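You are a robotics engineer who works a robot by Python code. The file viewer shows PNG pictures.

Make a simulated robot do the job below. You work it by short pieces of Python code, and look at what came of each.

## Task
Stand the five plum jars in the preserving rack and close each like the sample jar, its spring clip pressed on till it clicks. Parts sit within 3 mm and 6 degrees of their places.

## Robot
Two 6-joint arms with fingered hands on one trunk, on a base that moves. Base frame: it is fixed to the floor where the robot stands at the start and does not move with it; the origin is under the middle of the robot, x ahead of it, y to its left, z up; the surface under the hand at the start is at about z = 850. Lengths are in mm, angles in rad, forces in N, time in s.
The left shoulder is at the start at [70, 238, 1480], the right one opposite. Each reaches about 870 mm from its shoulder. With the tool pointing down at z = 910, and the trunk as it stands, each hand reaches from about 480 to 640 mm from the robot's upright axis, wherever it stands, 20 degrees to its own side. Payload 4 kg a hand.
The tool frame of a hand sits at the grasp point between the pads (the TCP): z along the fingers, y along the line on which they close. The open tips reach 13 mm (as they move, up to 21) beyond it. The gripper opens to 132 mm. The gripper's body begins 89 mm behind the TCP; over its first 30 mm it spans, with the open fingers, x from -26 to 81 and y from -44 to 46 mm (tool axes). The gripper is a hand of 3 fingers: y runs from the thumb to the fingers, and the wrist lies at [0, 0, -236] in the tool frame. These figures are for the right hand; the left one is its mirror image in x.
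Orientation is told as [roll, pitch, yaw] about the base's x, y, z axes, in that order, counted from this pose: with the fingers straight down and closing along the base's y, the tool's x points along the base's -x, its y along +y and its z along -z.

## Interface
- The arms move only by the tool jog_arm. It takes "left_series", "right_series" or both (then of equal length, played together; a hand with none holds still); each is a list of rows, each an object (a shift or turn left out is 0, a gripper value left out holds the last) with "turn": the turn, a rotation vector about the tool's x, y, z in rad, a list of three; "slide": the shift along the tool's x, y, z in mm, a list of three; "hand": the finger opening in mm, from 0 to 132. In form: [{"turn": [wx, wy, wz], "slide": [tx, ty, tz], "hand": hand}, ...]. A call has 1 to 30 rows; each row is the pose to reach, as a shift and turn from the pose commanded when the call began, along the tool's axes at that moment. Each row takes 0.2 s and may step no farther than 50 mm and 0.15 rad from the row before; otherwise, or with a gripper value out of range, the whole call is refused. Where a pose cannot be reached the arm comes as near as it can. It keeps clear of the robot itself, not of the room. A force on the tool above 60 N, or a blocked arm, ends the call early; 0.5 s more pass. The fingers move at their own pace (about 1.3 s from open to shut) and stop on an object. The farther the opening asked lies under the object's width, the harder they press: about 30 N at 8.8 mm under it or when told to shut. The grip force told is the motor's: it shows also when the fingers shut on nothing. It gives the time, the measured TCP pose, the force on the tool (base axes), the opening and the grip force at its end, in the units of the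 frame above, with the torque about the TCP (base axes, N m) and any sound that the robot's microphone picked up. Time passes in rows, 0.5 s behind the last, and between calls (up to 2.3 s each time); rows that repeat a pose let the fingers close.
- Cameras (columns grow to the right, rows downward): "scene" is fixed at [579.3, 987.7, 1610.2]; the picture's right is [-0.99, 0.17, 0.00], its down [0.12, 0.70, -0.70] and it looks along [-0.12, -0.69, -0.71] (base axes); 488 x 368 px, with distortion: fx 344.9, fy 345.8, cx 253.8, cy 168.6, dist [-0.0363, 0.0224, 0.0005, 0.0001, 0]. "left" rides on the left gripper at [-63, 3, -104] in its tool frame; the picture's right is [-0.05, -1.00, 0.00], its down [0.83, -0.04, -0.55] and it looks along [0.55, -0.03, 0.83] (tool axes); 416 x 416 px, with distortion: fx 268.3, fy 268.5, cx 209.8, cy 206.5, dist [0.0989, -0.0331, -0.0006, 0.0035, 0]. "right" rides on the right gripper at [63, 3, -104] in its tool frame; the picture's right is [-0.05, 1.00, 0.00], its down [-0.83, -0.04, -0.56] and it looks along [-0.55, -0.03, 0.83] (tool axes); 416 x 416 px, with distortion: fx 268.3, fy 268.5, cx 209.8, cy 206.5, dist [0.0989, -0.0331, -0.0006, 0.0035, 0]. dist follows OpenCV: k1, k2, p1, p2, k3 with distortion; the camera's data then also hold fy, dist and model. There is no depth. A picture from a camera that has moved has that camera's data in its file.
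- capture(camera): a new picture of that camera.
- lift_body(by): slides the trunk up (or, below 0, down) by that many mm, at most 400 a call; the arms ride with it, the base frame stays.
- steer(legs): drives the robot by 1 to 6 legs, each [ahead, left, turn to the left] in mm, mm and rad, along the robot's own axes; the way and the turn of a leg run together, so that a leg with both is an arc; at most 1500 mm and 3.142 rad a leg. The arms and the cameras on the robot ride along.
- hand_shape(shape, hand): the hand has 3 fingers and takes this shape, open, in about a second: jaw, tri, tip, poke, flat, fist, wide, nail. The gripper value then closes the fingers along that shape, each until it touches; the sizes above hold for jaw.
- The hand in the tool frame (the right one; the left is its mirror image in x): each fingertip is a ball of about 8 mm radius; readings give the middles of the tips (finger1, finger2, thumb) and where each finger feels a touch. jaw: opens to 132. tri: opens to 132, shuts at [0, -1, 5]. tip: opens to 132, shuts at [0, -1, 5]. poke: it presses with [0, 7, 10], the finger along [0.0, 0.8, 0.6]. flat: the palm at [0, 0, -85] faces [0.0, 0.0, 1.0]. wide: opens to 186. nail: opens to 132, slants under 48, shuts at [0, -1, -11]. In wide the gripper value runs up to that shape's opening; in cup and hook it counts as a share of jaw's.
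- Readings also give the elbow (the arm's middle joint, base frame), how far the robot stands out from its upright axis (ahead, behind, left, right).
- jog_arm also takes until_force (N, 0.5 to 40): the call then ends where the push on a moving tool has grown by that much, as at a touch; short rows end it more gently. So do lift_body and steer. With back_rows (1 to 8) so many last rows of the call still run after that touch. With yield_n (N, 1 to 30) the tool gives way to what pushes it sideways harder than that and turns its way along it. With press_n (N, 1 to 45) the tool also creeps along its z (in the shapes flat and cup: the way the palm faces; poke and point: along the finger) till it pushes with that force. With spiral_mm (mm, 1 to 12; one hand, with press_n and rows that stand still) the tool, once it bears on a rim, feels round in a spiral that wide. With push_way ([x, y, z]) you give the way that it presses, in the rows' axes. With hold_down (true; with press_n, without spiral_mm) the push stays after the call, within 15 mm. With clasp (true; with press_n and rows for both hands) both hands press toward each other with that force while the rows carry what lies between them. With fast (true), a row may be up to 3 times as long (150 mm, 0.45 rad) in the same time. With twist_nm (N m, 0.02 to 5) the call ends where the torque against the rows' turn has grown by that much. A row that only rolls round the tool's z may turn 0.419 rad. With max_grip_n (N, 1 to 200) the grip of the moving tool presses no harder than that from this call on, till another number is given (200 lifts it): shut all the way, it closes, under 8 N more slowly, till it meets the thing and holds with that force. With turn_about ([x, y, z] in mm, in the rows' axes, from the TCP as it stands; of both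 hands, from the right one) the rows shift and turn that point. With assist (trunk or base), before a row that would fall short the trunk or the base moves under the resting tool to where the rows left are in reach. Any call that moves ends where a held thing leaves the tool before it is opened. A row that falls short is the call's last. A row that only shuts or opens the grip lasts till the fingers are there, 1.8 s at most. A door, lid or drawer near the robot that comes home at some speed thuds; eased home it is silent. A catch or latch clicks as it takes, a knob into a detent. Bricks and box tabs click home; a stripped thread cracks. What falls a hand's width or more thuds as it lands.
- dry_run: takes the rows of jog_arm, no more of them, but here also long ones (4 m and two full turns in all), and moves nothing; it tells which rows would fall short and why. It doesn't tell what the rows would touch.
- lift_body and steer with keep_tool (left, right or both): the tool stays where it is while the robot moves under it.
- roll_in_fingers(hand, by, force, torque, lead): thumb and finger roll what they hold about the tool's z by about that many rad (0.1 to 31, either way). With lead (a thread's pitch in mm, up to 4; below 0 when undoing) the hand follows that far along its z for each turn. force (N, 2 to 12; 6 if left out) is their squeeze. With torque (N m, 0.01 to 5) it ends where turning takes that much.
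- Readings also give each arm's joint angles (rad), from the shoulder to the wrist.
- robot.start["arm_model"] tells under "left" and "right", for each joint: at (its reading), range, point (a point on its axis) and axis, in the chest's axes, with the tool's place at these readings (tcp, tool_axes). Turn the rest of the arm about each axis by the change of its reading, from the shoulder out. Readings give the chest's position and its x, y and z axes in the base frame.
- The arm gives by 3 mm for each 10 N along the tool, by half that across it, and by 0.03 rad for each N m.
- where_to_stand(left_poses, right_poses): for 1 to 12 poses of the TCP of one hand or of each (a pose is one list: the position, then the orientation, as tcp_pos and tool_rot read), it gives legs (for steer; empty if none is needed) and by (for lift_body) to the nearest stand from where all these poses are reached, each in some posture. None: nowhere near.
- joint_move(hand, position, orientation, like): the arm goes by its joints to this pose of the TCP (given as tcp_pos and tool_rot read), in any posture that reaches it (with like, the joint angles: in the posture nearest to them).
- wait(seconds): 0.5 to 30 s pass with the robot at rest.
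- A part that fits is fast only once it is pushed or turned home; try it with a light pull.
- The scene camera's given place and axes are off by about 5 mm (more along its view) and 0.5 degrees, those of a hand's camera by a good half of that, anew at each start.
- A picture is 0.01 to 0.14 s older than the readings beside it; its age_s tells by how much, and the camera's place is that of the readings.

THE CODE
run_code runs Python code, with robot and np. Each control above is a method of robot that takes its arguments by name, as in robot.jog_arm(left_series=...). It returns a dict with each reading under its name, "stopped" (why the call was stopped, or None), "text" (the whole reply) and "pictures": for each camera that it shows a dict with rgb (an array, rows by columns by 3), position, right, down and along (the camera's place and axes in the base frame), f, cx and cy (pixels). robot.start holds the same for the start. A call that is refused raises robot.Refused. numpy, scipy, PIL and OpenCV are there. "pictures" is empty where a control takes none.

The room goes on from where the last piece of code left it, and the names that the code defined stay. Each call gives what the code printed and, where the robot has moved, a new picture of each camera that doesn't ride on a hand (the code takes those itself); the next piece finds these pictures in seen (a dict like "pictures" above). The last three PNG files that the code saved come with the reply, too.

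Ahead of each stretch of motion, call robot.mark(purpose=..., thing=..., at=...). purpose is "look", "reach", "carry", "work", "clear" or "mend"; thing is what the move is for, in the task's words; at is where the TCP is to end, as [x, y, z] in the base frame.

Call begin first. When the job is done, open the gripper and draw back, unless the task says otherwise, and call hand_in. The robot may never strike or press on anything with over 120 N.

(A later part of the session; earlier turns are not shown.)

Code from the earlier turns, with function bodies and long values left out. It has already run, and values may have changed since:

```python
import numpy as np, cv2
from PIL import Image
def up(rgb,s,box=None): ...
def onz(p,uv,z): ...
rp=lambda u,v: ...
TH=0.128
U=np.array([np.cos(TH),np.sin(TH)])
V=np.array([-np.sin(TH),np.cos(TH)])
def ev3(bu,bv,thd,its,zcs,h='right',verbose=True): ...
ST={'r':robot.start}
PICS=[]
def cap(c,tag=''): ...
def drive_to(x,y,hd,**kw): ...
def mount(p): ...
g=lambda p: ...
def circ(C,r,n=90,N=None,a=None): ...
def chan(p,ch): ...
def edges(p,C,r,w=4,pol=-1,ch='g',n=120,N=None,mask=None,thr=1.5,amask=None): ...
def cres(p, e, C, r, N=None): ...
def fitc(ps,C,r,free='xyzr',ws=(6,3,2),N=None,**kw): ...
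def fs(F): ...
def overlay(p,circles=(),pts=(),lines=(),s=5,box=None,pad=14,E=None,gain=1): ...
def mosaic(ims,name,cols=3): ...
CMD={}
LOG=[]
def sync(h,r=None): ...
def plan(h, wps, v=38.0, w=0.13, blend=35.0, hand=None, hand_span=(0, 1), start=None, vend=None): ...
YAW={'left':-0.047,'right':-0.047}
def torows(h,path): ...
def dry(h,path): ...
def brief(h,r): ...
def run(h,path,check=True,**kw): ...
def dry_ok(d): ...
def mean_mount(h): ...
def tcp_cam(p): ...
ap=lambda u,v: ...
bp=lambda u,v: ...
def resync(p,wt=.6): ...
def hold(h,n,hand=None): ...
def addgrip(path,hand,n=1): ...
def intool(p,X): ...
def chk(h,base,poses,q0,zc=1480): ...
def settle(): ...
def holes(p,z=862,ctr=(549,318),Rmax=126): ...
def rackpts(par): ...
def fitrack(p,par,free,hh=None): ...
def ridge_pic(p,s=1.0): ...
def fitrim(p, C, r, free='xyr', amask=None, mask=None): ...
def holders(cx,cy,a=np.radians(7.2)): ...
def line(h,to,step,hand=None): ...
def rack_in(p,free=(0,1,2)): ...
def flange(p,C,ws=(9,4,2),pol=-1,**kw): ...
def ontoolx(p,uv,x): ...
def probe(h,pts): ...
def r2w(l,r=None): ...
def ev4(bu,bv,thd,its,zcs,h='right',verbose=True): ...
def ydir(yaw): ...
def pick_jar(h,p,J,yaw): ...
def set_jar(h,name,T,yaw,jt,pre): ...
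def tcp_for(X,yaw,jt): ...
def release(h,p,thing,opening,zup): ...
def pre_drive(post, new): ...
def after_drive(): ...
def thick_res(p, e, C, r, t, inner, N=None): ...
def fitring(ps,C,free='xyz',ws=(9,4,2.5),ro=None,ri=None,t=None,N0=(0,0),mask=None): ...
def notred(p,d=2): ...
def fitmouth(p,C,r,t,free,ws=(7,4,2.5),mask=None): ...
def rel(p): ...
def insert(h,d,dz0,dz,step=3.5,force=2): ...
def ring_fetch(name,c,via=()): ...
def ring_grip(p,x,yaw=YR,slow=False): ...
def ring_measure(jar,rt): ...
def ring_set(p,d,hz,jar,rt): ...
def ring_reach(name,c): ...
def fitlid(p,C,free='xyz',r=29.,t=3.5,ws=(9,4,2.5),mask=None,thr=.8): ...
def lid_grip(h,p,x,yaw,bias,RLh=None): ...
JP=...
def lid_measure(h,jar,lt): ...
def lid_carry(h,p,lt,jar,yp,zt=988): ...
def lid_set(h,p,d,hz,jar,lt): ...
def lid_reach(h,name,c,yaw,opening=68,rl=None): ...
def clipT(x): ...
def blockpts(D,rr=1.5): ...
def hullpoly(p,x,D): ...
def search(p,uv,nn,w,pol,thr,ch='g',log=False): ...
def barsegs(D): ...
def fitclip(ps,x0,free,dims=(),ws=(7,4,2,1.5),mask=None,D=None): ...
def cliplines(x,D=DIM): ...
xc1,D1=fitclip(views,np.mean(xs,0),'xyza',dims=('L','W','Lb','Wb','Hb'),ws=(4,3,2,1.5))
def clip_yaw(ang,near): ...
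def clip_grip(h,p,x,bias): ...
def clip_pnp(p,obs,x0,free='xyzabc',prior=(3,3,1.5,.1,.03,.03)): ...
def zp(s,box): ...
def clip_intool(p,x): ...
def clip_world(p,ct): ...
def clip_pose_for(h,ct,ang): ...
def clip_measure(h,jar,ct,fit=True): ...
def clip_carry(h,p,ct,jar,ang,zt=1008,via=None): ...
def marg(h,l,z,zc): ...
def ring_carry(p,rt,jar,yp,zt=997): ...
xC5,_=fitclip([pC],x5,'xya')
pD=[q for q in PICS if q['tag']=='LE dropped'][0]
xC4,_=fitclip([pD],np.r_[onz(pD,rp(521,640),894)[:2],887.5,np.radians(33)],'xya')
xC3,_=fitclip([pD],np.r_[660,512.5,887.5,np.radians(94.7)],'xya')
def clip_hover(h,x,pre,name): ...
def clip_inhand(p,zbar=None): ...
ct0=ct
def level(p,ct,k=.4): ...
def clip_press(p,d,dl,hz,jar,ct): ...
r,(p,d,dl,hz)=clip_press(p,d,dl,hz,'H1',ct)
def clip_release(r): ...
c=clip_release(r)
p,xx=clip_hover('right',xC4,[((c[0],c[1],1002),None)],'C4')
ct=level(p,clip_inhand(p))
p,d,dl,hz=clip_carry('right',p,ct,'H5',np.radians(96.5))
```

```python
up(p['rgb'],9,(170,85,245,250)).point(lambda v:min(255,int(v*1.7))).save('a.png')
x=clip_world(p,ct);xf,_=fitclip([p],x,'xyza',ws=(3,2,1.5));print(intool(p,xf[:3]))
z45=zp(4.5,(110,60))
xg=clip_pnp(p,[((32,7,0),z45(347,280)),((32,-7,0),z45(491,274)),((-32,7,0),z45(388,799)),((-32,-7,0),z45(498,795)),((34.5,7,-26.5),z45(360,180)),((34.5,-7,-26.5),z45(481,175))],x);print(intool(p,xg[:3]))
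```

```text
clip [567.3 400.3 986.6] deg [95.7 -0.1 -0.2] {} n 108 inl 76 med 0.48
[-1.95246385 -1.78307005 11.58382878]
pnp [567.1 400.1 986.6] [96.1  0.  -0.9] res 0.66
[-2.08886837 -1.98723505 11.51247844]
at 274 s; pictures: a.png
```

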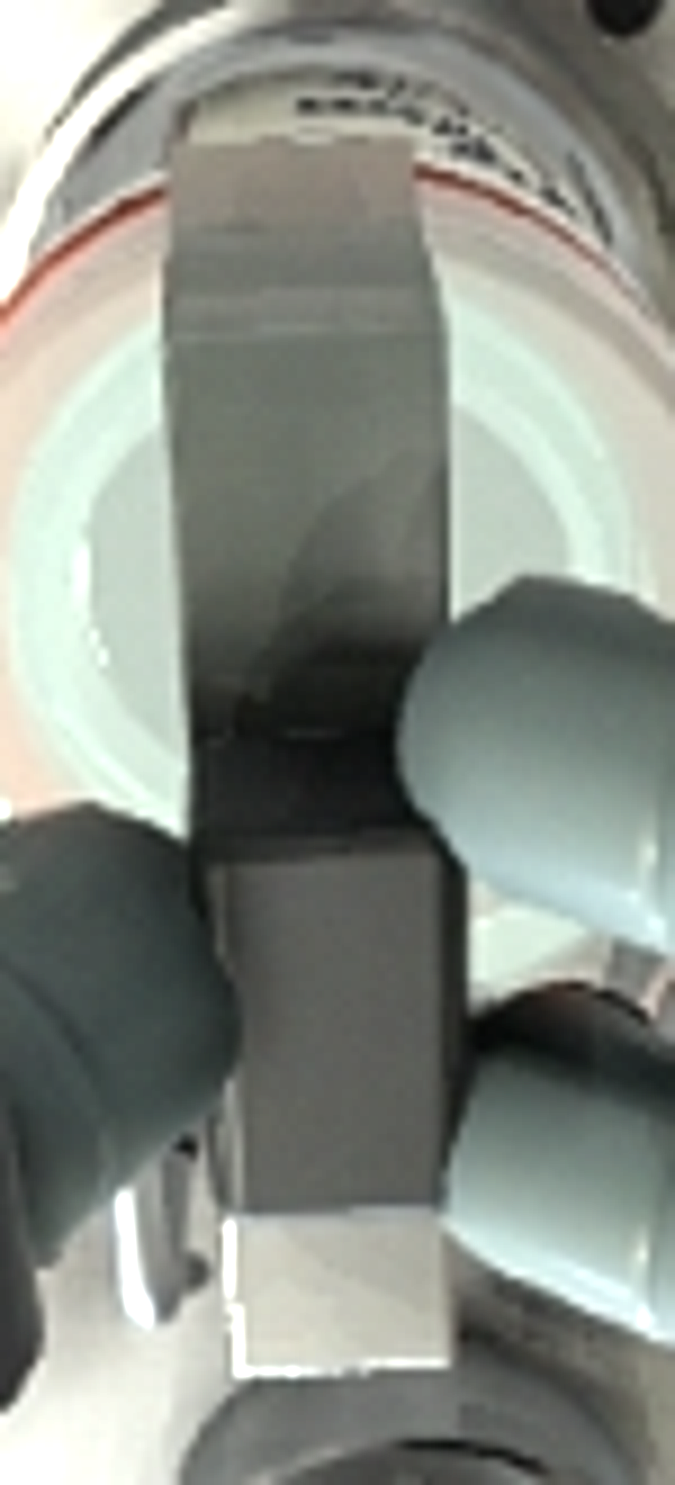

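```python
xg[1]-=.3;xg[2]-=.6;ct=clip_intool(p,xg);sh=xg[:3]-x[:3]
r,(p,d,dl,hz)=clip_press(p,d-sh[:2],dl-sh[:2],hz+sh[2],'H5',ct)
Image.open('b.png').save('d.png')
c=clip_release(r)
p,xx=clip_hover('right',xC5,[((c[0],c[1],1002),None)],'C5');pC5=p
up(p['rgb'],2).save('r.png')
```

```text
t=275.5 r pos=[567.6, 402.2, 965.3] rot=[0.018, 0.003, -1.444] F=[-1.4, -1.4, 10.1] w=9.8 g=27.8 zc=1480  right_touch: [[10.5, 7.6, 5.4], [-11.7, 5.9, 4.1], [0.0, -7.2, 2.9]] ; right joints allow a turn about the tool's z of: [2.793, -3.142] ; heard: snap
rack [551.7 317.5 867.6] 97.2 15 0.11
clip [567.2 398.3 953.4] deg [95.1 -0.3 -0.7] {} n 118 inl 93 med 0.29
lid top [567.6 399.2 949.9  29.    0. ] n 54 inl 36 med 0.61
d holes [-0.7 -0.7] d lid [0.5 0.3] clip shift [ 0.1 -0.6] bar over plate 85.8 deg [96.  -0.3 -0.7]
t=277.1 r pos=[567.4, 401.8, 965.0] rot=[0.01, 0.004, -1.447] F=[-0.4, 0.3, -0.5] w=24.7 g=12.0 zc=1479  right joints allow a turn about the tool's z of: [2.793, -3.142]
t=279.2 r pos=[419.2, 491.1, 927.1] rot=[0.003, -0.005, -1.123] F=[0.3, 0.2, 0.3] w=28.5 g=0.0 zc=1480  right joints allow a turn about the tool's z of: [2.967, -2.793]
clip [419.5 491.1 887.5] deg [115.   0.   0.] {} n 133 inl 102 med 0.32
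clip [419.5 491.1 887.5] deg [115.1   0.    0. ] {} n 133 inl 97 med 0.36
at 279 s; pictures: scene, d.png, c.png, r.png
```

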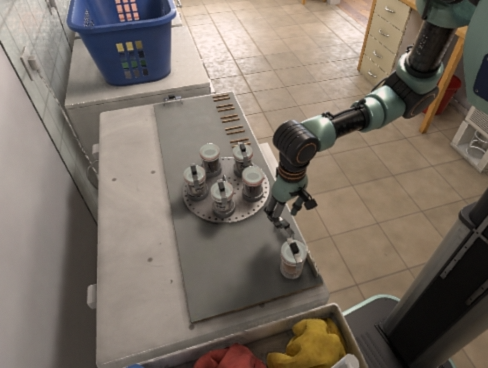

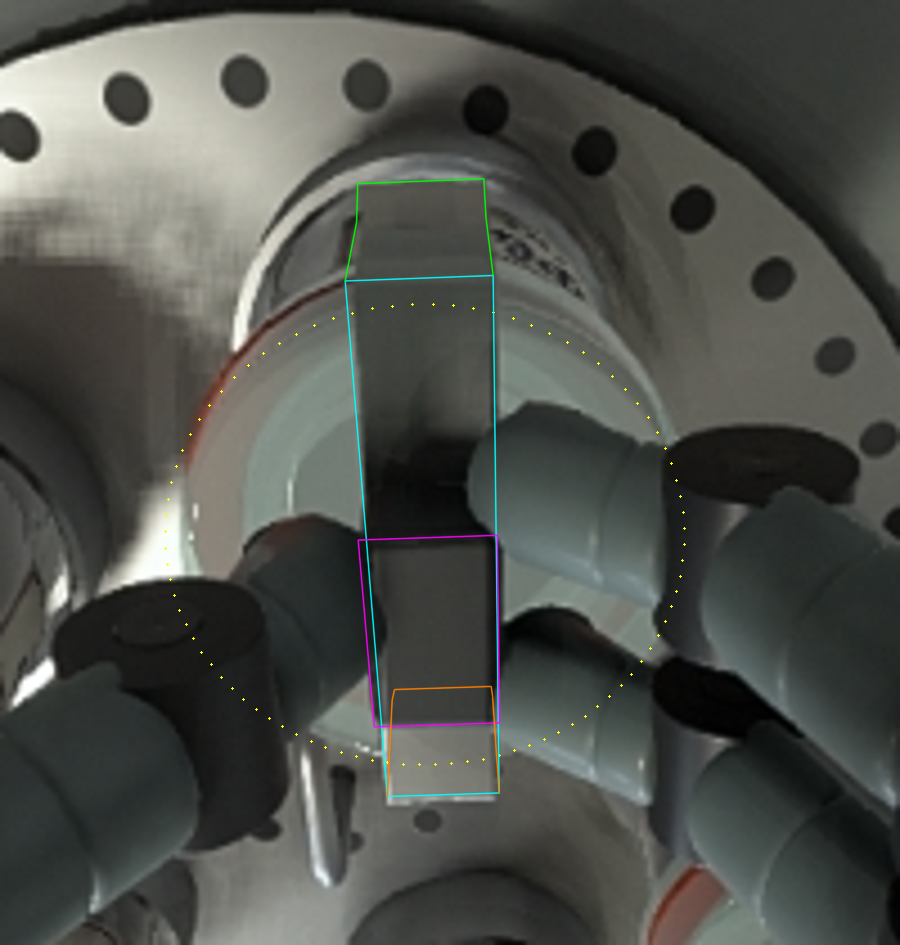

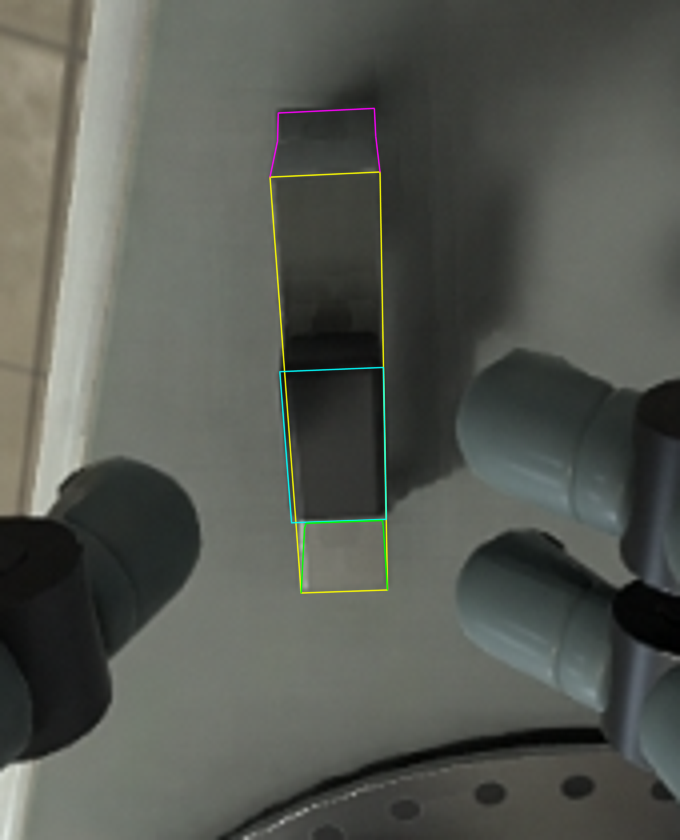

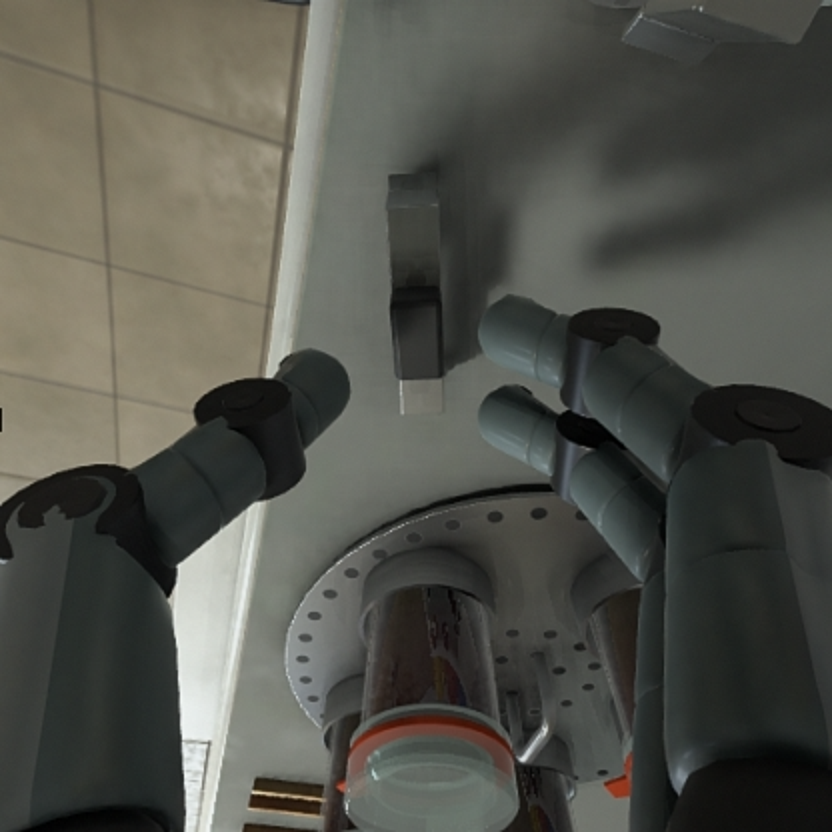

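```python
def clip_inhand(p):
    x0=clip_world(p,ct0)
    x,_=fitclip([p],x0,'xya',ws=(7,4,2,1.5));x2,_=fitclip([p],x,'xyza',ws=(2.5,2,1.5));x=.6*x+.4*x2;ct=clip_intool(p,x);print('in tool',ct[0].round(1))
    Image.fromarray(overlay(p,lines=cliplines(x),s=5,box=(125,85,295,270))).save('a.png');return ct
p=clip_grip('right',pC5,xx,[-.9,-1.6,0]);ct=level(p,clip_inhand(p))
assert 8<ST['r']['right_gripper_width']<14 and len(ST['r']['right_touch'])==3
p,d,dl,hz=clip_carry('right',p,ct,'H4',np.radians(96.5),zt=1006,via=np.array([428,472]))
```

```text
t=281.7 r pos=[421.9, 491.9, 900.8] rot=[0.002, -0.003, -1.131] F=[-0.1, -0.2, 0.2] w=8.5 g=27.7 zc=1480  right_mean force: [0.06, 0.16, 0.08] ; right_touch: [[12.6, 7.2, 5.4], [-10.4, 6.0, 4.7], [-0.1, -7.1, 4.2]] ; right joints allow a turn about the tool's z of: [2.967, -2.793]
[[13.6, 11.4, 4.6], [-12.3, 11.5, 6.0], [0.0, -13.3, 3.1]]
clip [419.4 490.4 888.9] deg [114.6   1.1   0.3] {} n 114 inl 84 med 0.34
clip [419.5 490.2 888.7] deg [114.6   1.1   0.3] {} n 114 inl 85 med 0.38
in tool [ 0.3 -2.1 12.3]
t=283.7 r pos=[481.4, 359.6, 997.4] rot=[0.012, -0.001, -1.447] F=[-0.2, 0.4, 0.0] w=8.6 g=28.0 zc=1480  right_touch: [[12.4, 7.1, 4.6], [-10.3, 5.8, 5.4], [0.5, -7.7, 4.3]] ; right joints allow a turn about the tool's z of: [2.443, -3.491]
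rack [551.1 317.9 868.6] 97.2 17 0.18
clip [479.5 358.8 985.8] deg [97.  -0.3 -0. ] {} n 120 inl 84 med 0.35
lid top [478.7 358.7 950.9  29.    0. ] n 75 inl 51 med 0.50
d holes [-0.3 -0.8] d lid [-0.9 -0.3] clip shift [-0.1 -0.1] bar over plate 117.2 deg [96.6 -0.3 -0. ]
at 284 s; pictures: scene, a.png, b.png
```

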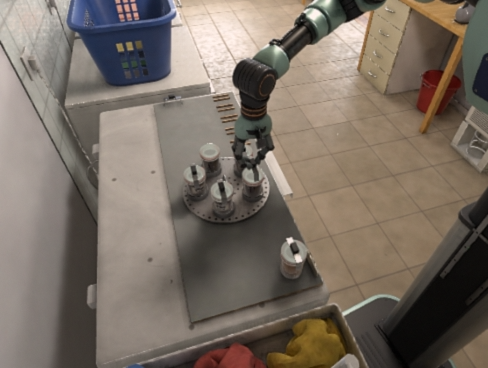

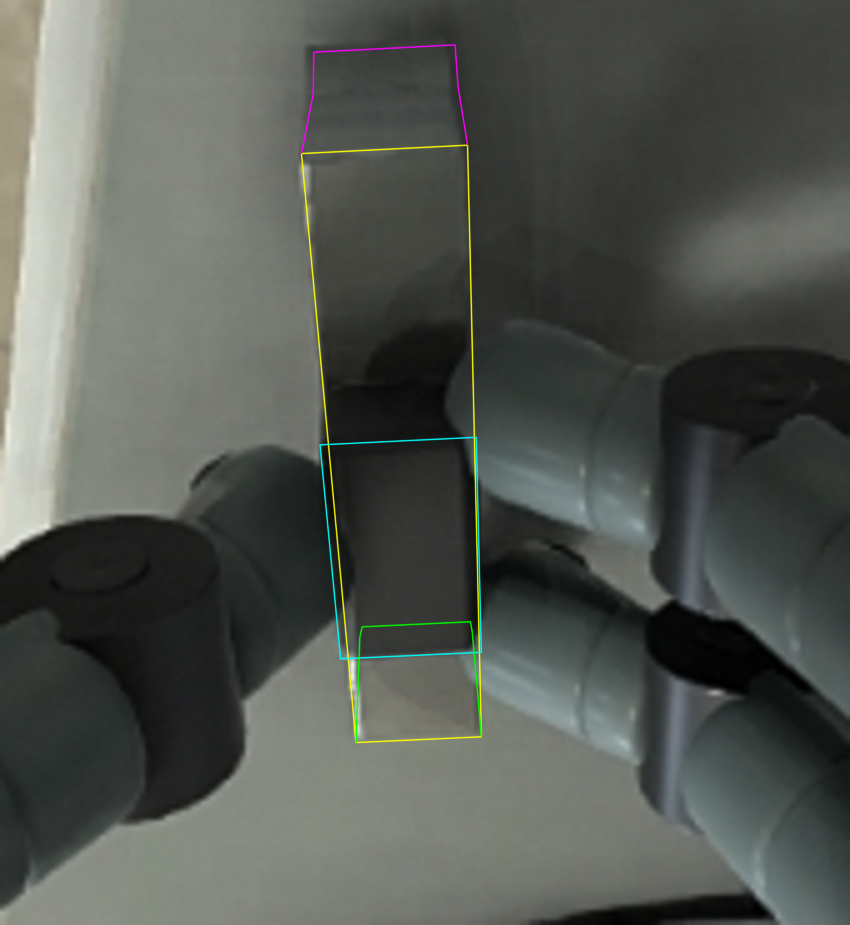

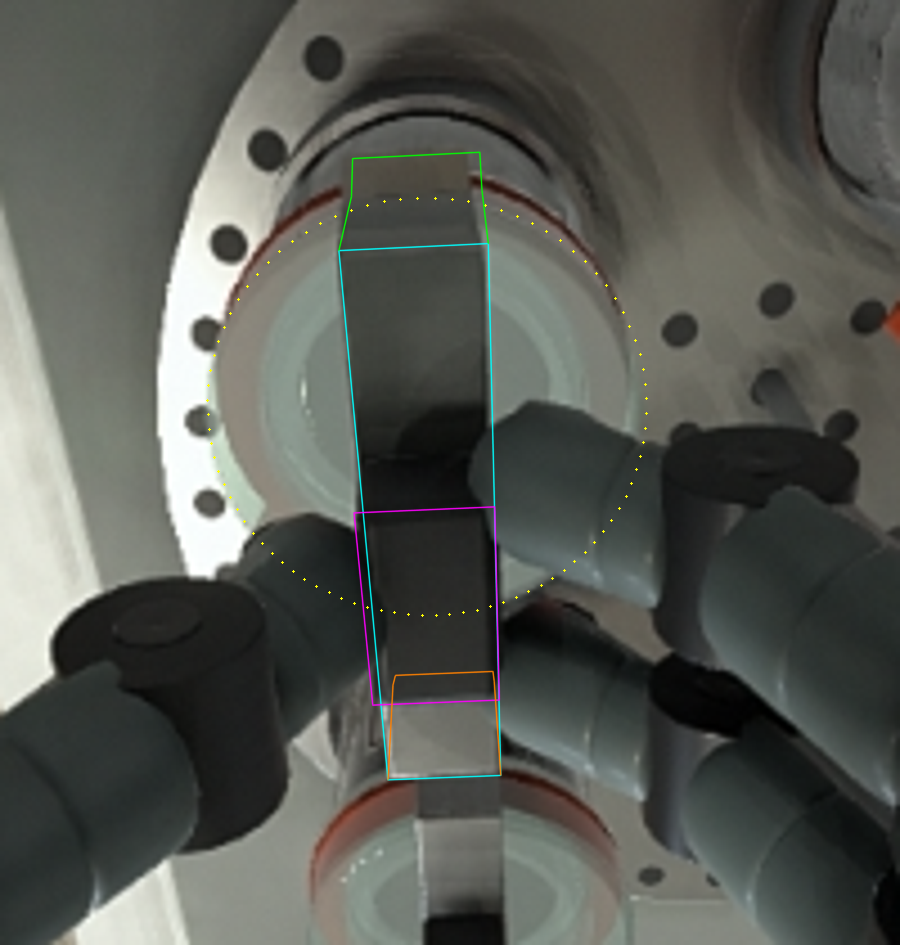

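```python
r,(p,d,dl,hz)=clip_press(p,d,dl,hz,'H4',ct)
print(r['text'])
```

```text
t=285.7 r pos=[481.5, 359.0, 966.3] rot=[0.019, -0.006, -1.445] F=[0.1, -2.6, 11.7] w=9.5 g=28.4 zc=1480  right_touch: [[12.3, 6.0, 3.9], [-11.1, 5.5, 4.6], [0.1, -7.6, 3.7]] ; right joints allow a turn about the tool's z of: [2.618, -3.316] ; heard: snap
rack [550.9 317.4 867.9] 97.2 14 0.19
clip [479.2 357.3 953.1] deg [97.  -0.5  0.3] {} n 116 inl 97 med 0.29
lid top [479.1 358.9 950.2  29.    0. ] n 59 inl 24 med 1.19
d holes [-0.1 -0.6] d lid [0.  0.6] clip shift [ 0.1 -0.9] bar over plate 85.2 deg [96.8 -0.5  0.3]
t: 285.7
left_tcp_pos: [356.1, 1210.6, 1059.0]
left_tool_rot: [0.002, -0.009, 0.274]
left_ft_force: [0.4, 0.5, 0.5]
left_wrist_torque: [0.01, -0.02, -0.02]
left_gripper_width: 74.6
left_grip_force: 0.0
left_shape: jaw
left_fingertips: [[-11.5, 46.1, 5.0], [12.0, 45.7, 5.1], [0.1, -47.6, 4.4]]
left_joint angles: [0.08, 0.696, 0.0, 1.808, -2.424, 1.824, -1.417]
left_elbow: [47.5, 1151.2, 1239.5]
right_tcp_pos: [481.5, 359.0, 966.3]
right_tool_rot: [0.019, -0.006, -1.445]
right_ft_force: [0.1, -2.6, 11.7]
right_wrist_torque: [0.03, -0.06, -0.02]
right_gripper_width: 9.5
right_grip_force: 28.4
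right_shape: jaw
right_fingertips: [[12.1, 10.5, 4.4], [-12.3, 11.5, 6.0], [-0.5, -13.6, 2.8]]
right_touch: [[12.3, 6.0, 3.9], [-11.1, 5.5, 4.6], [0.1, -7.6, 3.7]]
right_joint angles: [-0.428, 0.918, 0.0, 1.89, 0.822, -1.335, 0.41]
right_elbow: [203.3, 222.0, 1294.8]
right joints allow a turn about the tool's z of: [2.618, -3.316]
trunk travel left (down, up): [-926.0, 14.0]
robot x, y, heading: [54.4, 689.6, 0.273]
stands out: [517.0, 264.0, 516.0, 566.0]
chest position: [53.8, 694.3, 1480.4]
chest axes: [[0.962, 0.2731, 0.0003], [-0.2731, 0.962, -0.0011], [-0.0006, 0.0009, 1.0]]
heard: snap
at 286 s; pictures: scene, b.png
```

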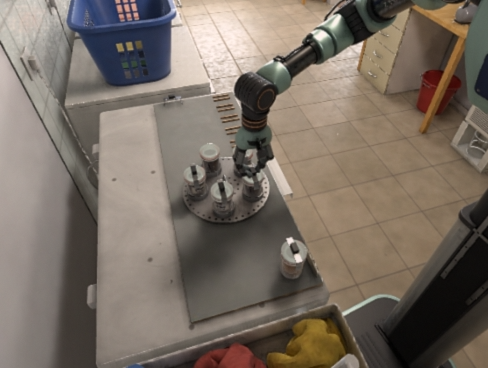

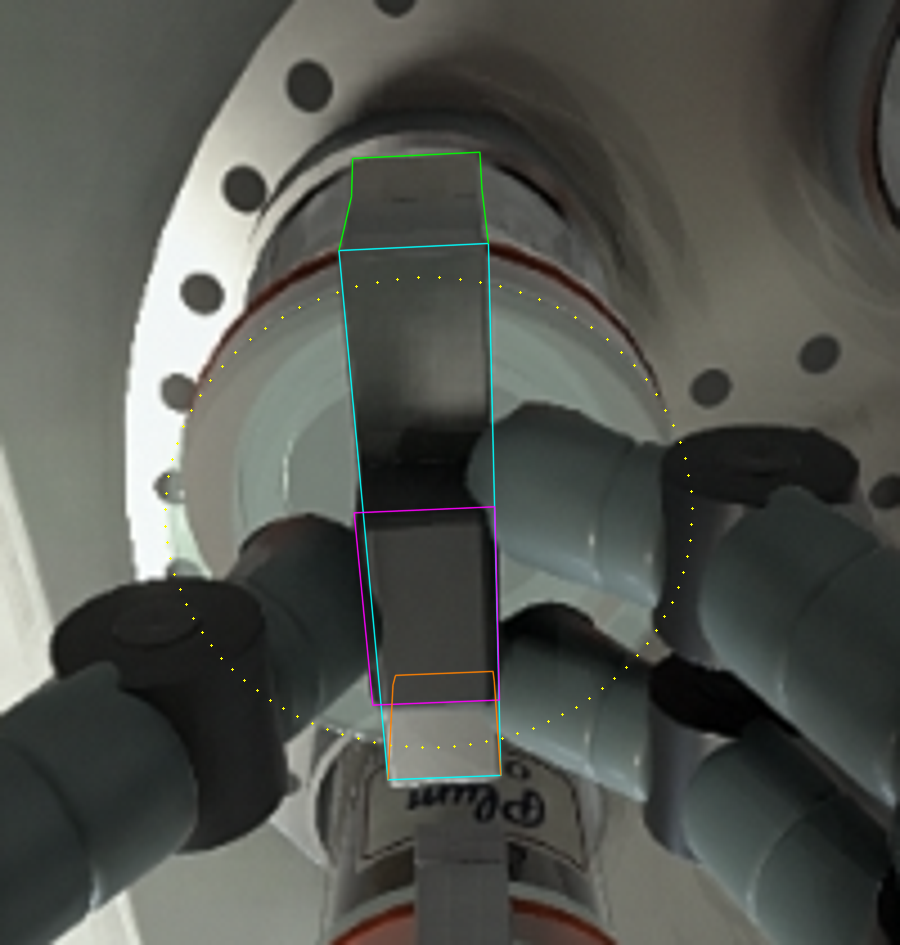

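```python
its={'C1':(702,-135.5),'H2':JP['H2']}
for bu,bv,th in [(125,285,10),(130,275,10),(130,260,5),(135,250,8),(130,270,12),(130,280,15),(135,240,0)]:
    ev4(bu,bv,th,its,[1400,1430,1460,1480])
b=np.array([54.4,689.6]);print(b@U,b@V)
print(robot.where_to_stand(right_poses=[[702,-135.5,900,0,0,0.03],[702,-135.5,930,0,0,0.03],[585.4,245.3,1008,0,0,-1.457],[585.4,245.3,960,0,0,-1.457]]))
```

```text
base [ 88. 299.] 0.303 [1400, 1430, 1460, 1480]
C1 [ 457. -597.]  0.36 sv    0.23 sv   -0.03 sv   -1.00 no  
H2 [ 459. -199.] -0.11 q6   -0.02 q6    0.04 body  0.04 body
base [ 94. 289.] 0.303 [1400, 1430, 1460, 1480]
C1 [ 454. -587.]  0.40 q6    0.31 sv    0.13 sv   -0.20 sv  
H2 [ 456. -189.] -0.10 q6   -0.02 q6   -0.00 body  0.01 body
base [ 96. 274.] 0.215 [1400, 1430, 1460, 1480]
C1 [ 505. -530.]  0.32 q6    0.29 sv    0.06 sv   -1.00 no  
H2 [ 472. -133.] -0.21 body -0.18 body -0.16 body -0.15 body
base [102. 265.] 0.268 [1400, 1430, 1460, 1480]
C1 [ 473. -545.]  0.34 q6    0.40 q6    0.26 sv    0.11 sv  
H2 [ 461. -147.] -0.18 body -0.16 body -0.13 body -0.12 body
base [ 94. 284.] 0.337 [1400, 1430, 1460, 1480]
C1 [ 434. -597.]  0.44 q6    0.36 sv    0.20 sv    0.02 sv  
H2 [ 450. -199.] -0.12 q6   -0.03 q6    0.03 body  0.04 body
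base [ 93. 294.] 0.39 [1400, 1430, 1460, 1480]
C1 [ 400. -629.]  0.43 sv    0.34 sv    0.20 sv    0.02 sv  
H2 [ 437. -232.] -0.14 q6   -0.05 q6    0.04 q6    0.10 q6  
base [103. 255.] 0.128 [1400, 1430, 1460, 1480]
C1 [ 544. -464.]  0.27 q6    0.28 sv    0.04 sv   -1.00 no  
H2 [477. -71.] -0.38 body -0.35 body -0.32 body -0.30 body
141.9829280285888 677.0143042421103
{'stopped': None, 'text': 'legs: [[-150.0, -675.0, 0.0], [0.0, 0.0, 0.524]]\nby: 0.0', 'legs': [[-150.0, -675.0, 0.0], [0.0, 0.0, 0.524]], 'by': 0.0, 'pictures': {}}
at 286 s; pictures: scene
```

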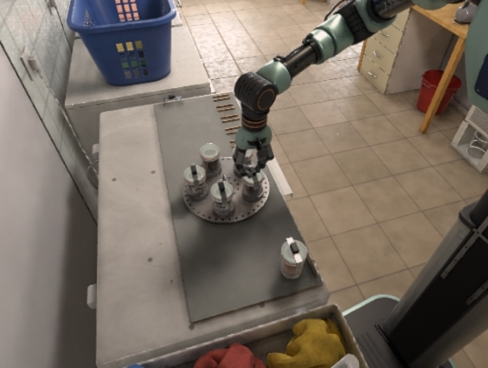

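```python
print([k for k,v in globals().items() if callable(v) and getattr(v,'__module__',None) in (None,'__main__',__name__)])
seenb=[]
for r_ in LOG:
    b=r_['robot x, y, heading']
    if not seenb or np.linalg.norm(np.array(b[:2])-seenb[-1][:2])>5:
        seenb.append(np.array(b)); print(b, 'u,v',round(np.array(b[:2])@U),round(np.array(b[:2])@V),'rel',round(np.degrees(b[2]-TH),1), r_['stands out'])
print(robot.start['stands out'])
def marg2(bu,bv,thd,zc):
    th=np.radians(thd); b=bu*U+bv*V; hd=th+TH; c,s=np.cos(hd),np.sin(hd);o=[]
    for (x,y),zs in (((702,-135.5),(898,945)),(JP['H2'],(960,1008))):
        d=np.array([x,y])-b; l=np.array([c*d[0]+s*d[1],-s*d[0]+c*d[1]])
        o.append(min(marg('right',l,z,zc) for z in zs))
    return o
for a in [(125,285,12),(125,280,13),(122,278,14),(125,275,14),(125,275,15),(120,272,16),(130,280,13)]:
    print(a,[[ (round(m,2),n) for m,n in marg2(*a,zc)] for zc in (1465,1480)])
```

```text
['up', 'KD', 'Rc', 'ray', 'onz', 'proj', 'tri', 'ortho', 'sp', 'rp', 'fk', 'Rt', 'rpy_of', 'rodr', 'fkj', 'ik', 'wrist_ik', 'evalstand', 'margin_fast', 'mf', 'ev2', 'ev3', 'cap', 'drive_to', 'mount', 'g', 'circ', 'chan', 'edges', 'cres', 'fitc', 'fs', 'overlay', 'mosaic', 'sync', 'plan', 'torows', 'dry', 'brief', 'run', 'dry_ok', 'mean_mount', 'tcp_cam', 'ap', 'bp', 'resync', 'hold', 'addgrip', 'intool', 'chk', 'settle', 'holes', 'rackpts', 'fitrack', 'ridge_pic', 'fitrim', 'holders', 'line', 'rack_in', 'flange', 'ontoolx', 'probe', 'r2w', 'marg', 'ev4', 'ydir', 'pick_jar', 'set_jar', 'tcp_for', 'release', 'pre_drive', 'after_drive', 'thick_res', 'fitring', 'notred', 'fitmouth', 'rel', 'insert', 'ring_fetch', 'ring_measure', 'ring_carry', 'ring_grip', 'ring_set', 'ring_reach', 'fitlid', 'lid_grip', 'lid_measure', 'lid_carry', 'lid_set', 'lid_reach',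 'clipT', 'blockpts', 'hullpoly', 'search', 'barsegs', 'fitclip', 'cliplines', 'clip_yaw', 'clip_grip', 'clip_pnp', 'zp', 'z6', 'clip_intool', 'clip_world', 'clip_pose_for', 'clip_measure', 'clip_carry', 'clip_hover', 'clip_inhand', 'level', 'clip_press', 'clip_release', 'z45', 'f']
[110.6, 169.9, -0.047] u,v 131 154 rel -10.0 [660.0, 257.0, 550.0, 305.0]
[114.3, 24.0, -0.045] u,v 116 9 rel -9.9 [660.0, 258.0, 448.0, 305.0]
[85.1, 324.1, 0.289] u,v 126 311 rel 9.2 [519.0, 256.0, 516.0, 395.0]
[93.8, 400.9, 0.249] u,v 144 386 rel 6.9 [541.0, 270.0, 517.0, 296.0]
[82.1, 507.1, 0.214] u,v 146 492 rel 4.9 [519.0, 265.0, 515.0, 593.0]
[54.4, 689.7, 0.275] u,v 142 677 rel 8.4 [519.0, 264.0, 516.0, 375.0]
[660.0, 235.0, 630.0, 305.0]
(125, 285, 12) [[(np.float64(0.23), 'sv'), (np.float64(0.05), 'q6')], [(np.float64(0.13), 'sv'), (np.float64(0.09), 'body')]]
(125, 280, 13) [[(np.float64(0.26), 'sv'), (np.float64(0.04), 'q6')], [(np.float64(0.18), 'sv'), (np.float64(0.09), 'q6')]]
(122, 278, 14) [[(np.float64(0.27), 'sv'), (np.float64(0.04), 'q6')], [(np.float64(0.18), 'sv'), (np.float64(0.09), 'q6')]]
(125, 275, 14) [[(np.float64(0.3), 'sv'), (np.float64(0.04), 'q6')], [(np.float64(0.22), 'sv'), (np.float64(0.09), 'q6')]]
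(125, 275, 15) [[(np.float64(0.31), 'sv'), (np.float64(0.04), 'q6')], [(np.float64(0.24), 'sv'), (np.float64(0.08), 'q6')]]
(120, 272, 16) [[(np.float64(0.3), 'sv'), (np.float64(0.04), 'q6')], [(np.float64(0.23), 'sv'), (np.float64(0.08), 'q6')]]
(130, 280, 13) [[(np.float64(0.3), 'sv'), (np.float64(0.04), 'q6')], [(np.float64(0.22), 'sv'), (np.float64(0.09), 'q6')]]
at 286 s; pictures: none, as the robot has not moved
```

```python
c=clip_release(r)
robot.mark(purpose='clear',thing='spring clip',at=[float(c[0]),float(c[1]),1004])
rr=run('right',plan('right',[((c[0],c[1],1004),None)],v=24))
p4=cap('right','H4 done')
Image.fromarray(p4['rgb']).resize((832,832),Image.LANCZOS).save('a.png')
assert not rr['stopped']
b=125*U+280*V
robot.mark(purpose='reach',thing='last spring clip',at=[702,-135.5,900])
rr=drive_to(b[0],b[1],TH+np.radians(13));print(rr['stopped'])
rr=after_drive();print(rr['right_tcp_pos'],rr['right_tool_rot'],rr['left_tcp_pos'],rr['chest position'])
print(probe('right',[((680,-105,985),-.2),((702,-135.5,928),.026),((702,-135.5,898),.026),((702,-135.5,940),.026),((660,0,1008),-.7),((586,246,1008),-1.457),((586,246,960),-1.457)]))
```

```text
t=287.0 r pos=[481.4, 359.7, 967.4] rot=[0.016, -0.007, -1.445] F=[-0.2, -0.2, -1.8] w=22.8 g=0.0 zc=1479  right joints allow a turn about the tool's z of: [2.443, -3.316]
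t=288.0 r pos=[482.5, 358.2, 1002.3] rot=[0.016, -0.008, -1.445] F=[0.4, 0.4, -0.2] w=22.9 g=0.1 zc=1479  right joints allow a turn about the tool's z of: [2.443, -3.491]
leg [ -90.86  -387.057    0.078]
None
[91.6, 296.5, 0.359]
[540.1, -3.0, 1003.5] [0.015, -0.002, -1.366] [348.9, 834.6, 1060.9] [88.8, 296.7, 1480.6]
every row is in reach
at 291 s; pictures: scene, a.png
```

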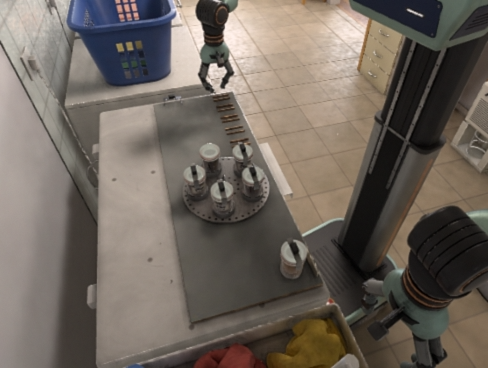

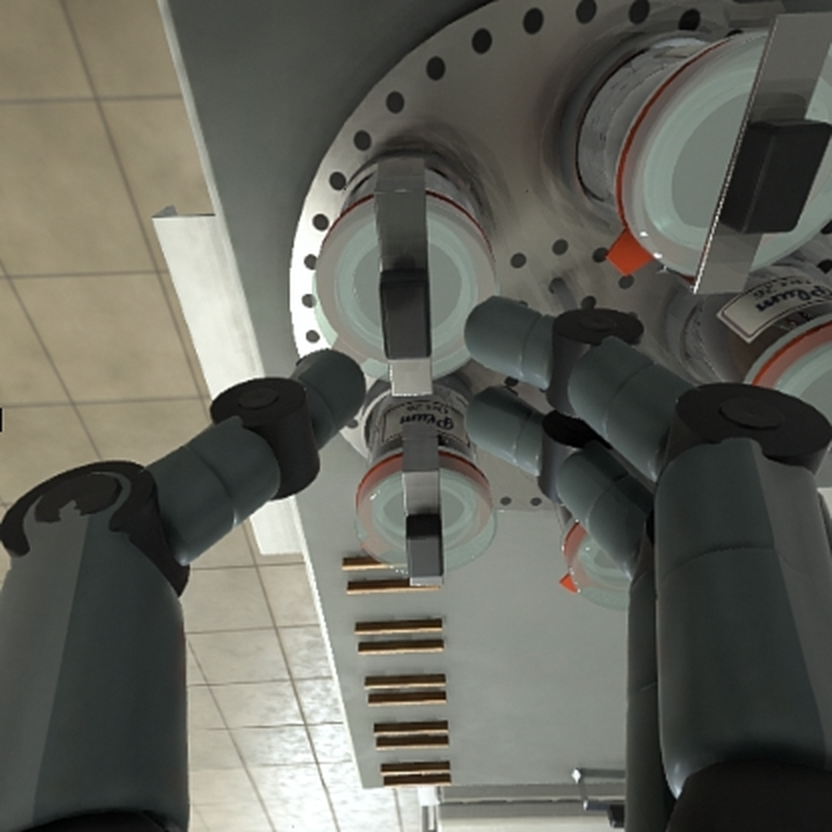

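```python
x=xc1;yaw=float(x[3])
robot.mark(purpose='reach',thing='last spring clip',at=[float(x[0]),float(x[1]),900])
mid=x[:2]+(CMD['right'][0][:2]-x[:2])*.2
r=run('right',plan('right',[((mid[0],mid[1],975),(0,0,.8*yaw+.2*YAW['right'])),((x[0],x[1],928),(0,0,yaw))],blend=[30],hand=30,hand_span=(.3,1)))
p=cap('right','C1 hover');xx,_=fitclip([p],np.r_[x[:2],887.5,yaw+np.pi],'xya');xx,_=fitclip([p],xx,'xya',ws=(3,2,1.5))
Image.fromarray(overlay(p,lines=cliplines(xx),s=4,box=(125,60,295,270))).save('c.png')
Image.fromarray(p['rgb']).resize((832,832),Image.LANCZOS).save('a.png')
print(xx)
```

```text
t=295.0 r pos=[701.9, -134.8, 928.0] rot=[0.002, -0.002, 0.022] F=[-0.2, 0.4, 0.0] w=30.0 g=0.0 zc=1480  right joints allow a turn about the tool's z of: [4.712, -1.222]
clip [ 701.9 -137.1  887.5] deg [181.4   0.    0. ] {} n 133 inl 123 med 0.19
clip [ 701.9 -137.1  887.5] deg [181.5   0.    0. ] {} n 133 inl 115 med 0.21
[ 701.89505624 -137.1463145   887.5           3.16700874    0.
    0.        ]
at 295 s; pictures: scene, c.png, a.png
```

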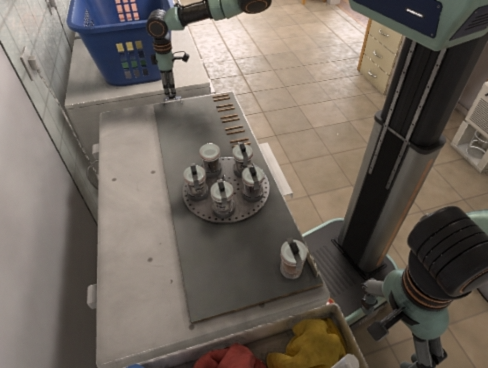

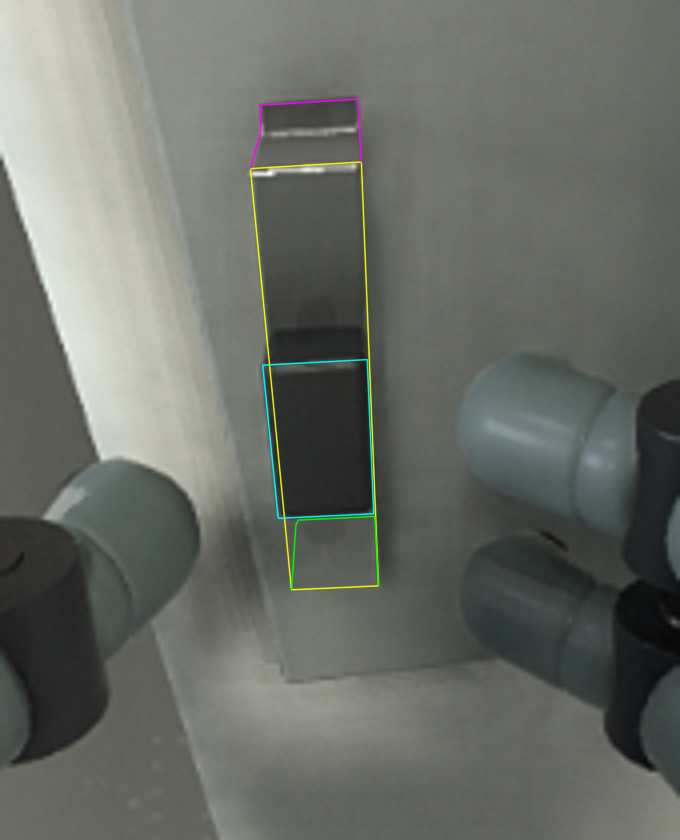

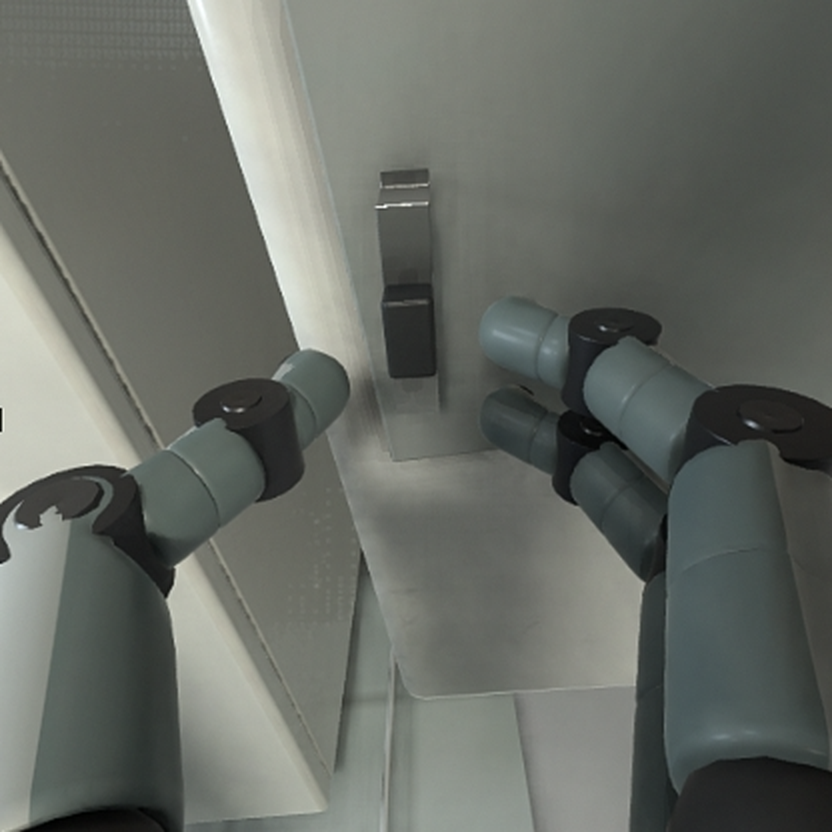

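```python
p=clip_grip('right',p,xx,[-.9,-1.6,0]); ct=level(p,clip_inhand(p))
print(ct)
```

```text
t=297.5 r pos=[699.6, -135.8, 900.6] rot=[0.003, 0.001, 0.031] F=[0.1, 0.0, 0.1] w=8.9 g=27.7 zc=1480  right_mean force: [-0.17, 0.19, 0.09] ; right_touch: [[10.3, 6.2, 4.1], [-10.8, 6.0, 5.3], [-0.4, -7.4, 3.7]] ; right joints allow a turn about the tool's z of: [4.712, -1.047]
[[12.0, 12.4, 5.0], [-12.0, 12.2, 6.1], [-0.5, -13.2, 4.3]]
clip [ 700.8 -136.5  887.9] deg [-179.4    1.1    0. ] {} n 118 inl 102 med 0.29
clip [ 700.7 -136.5  887.9] deg [-179.5    1.1    0. ] {} n 113 inl 96 med 0.30
in tool [-0.8 -1.9 12.2]
(array([-0.79482743, -1.86794869, 12.23077178]), array([[ 0.99976671,  0.02159929,  0.00004664],
       [ 0.02159789, -0.99972241,  0.00941478],
       [ 0.00024998, -0.00941158, -0.99995568]]))
at 297 s; pictures: scene, a.png
```

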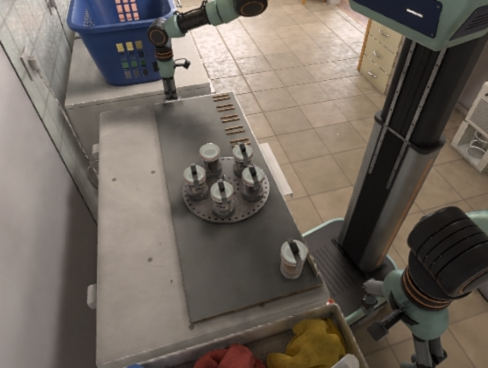

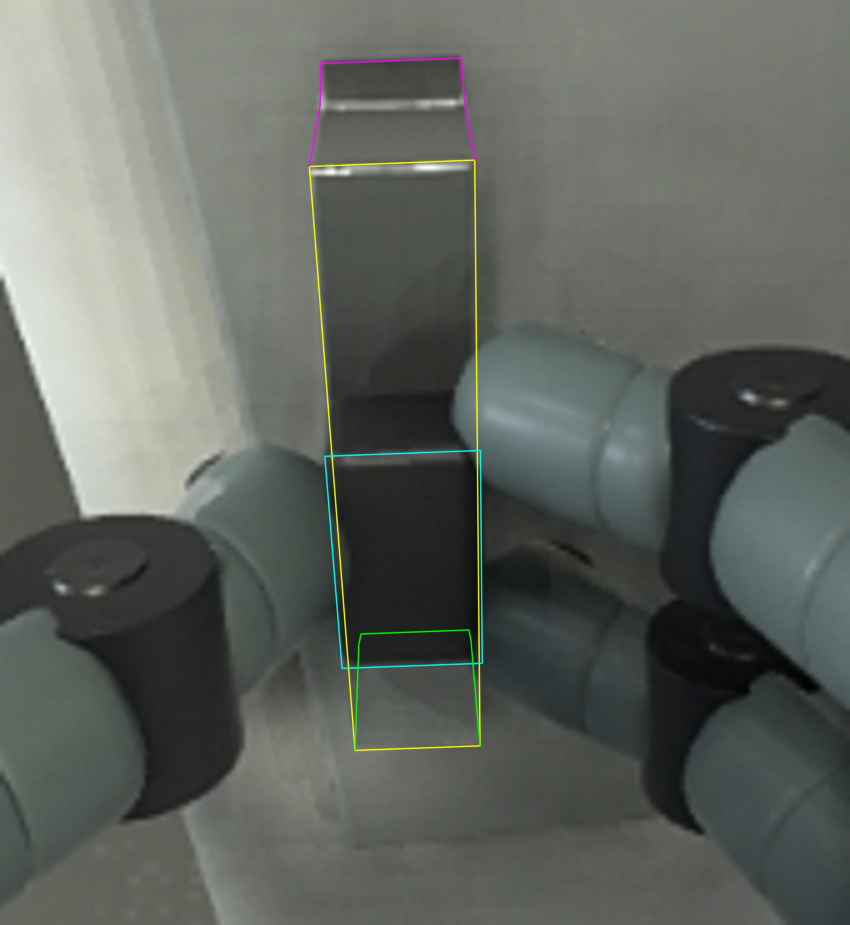

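```python
print(clip_pose_for('right',ct,np.radians(96.5))[0])
p,d,dl,hz=clip_carry('right',p,ct,'H2',np.radians(96.5),zt=1008,via=None)
```

```text
[ 0.00941492  0.00004664 -1.43574895]
t=301.7 r pos=[588.0, 246.2, 997.7] rot=[0.006, 0.002, -1.433] F=[-0.3, -0.4, -1.1] w=9.2 g=28.3 zc=1480  right_touch: [[11.3, 6.5, 5.1], [-10.7, 7.9, 5.2], [0.3, -7.3, 4.0]] ; right joints allow a turn about the tool's z of: [2.793, -3.142]
rack [552.  318.2 867.5] 97.2 14 0.15
clip [587.5 244.9 985.7] deg [97.2  0.1 -0.1] {} n 108 inl 90 med 0.29
lid top [586.4 244.6 949.8  29.    0. ] n 60 inl 37 med 0.51
d holes [-0.8 -0.1] d lid [-0.5 -0.5] clip shift [ 0.6 -0.2] bar over plate 118.2 deg [96.8  0.1 -0.1]
at 302 s; pictures: scene, b.png
```

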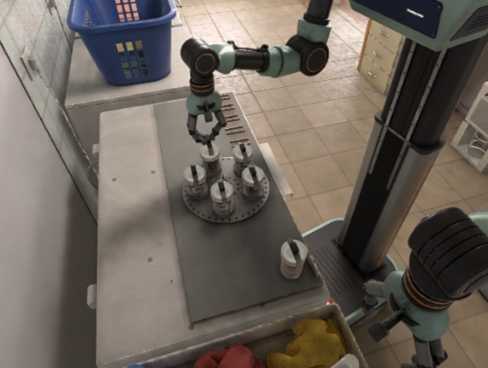

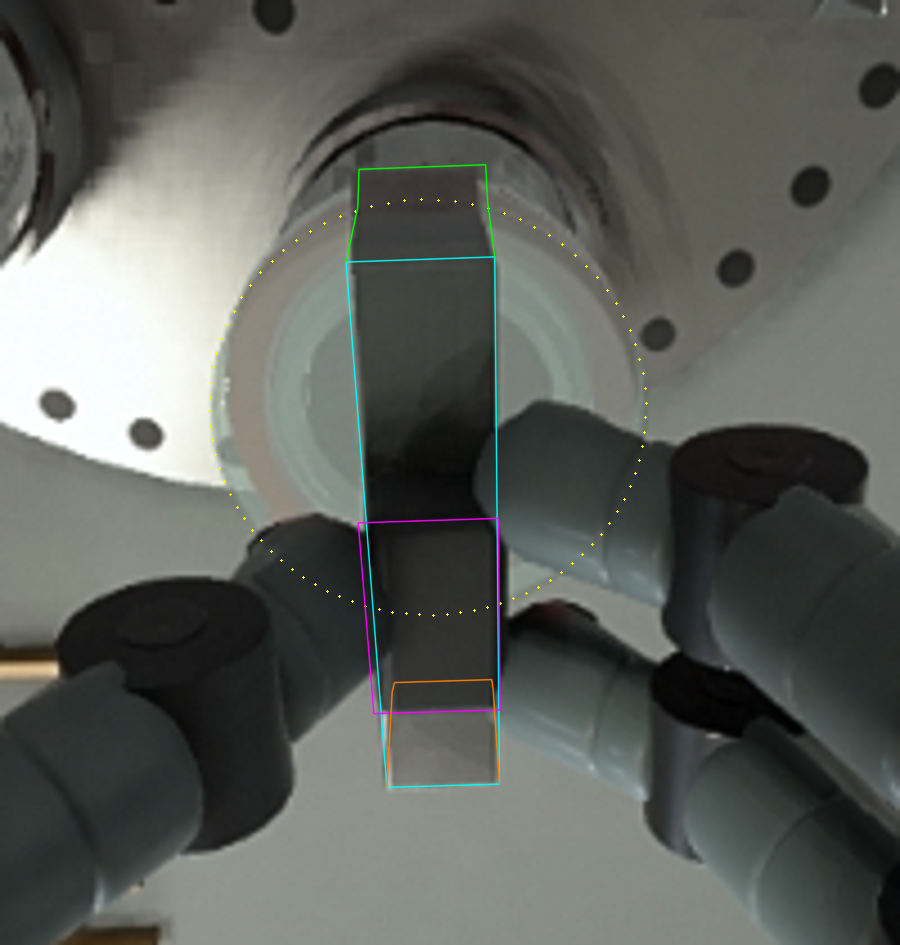

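```python
r,(p,d,dl,hz)=clip_press(p,d,dl,hz,'H2',ct)
```

```text
t=303.7 r pos=[586.5, 246.1, 966.6] rot=[0.016, 0.001, -1.436] F=[-1.3, 0.4, 10.7] w=9.4 g=28.1 zc=1481  right_touch: [[10.7, 7.5, 5.3], [-10.9, 7.2, 5.4], [0.2, -7.2, 4.7]] ; right joints allow a turn about the tool's z of: [2.793, -3.142] ; heard: snap
rack [551.2 318.1 868.5] 97.2 14 0.15
clip [586.  243.8 954.7] deg [96.3 -0.5 -0. ] {} n 121 inl 100 med 0.32
lid top [586.4 243.7 950.8  29.    0. ] n 61 inl 41 med 0.51
d holes [-0.5  0.5] d lid [ 0.7 -0.6] clip shift [ 0.3 -0.5] bar over plate 86.2 deg [96.5 -0.5 -0. ]
at 304 s; pictures: scene, b.png
```

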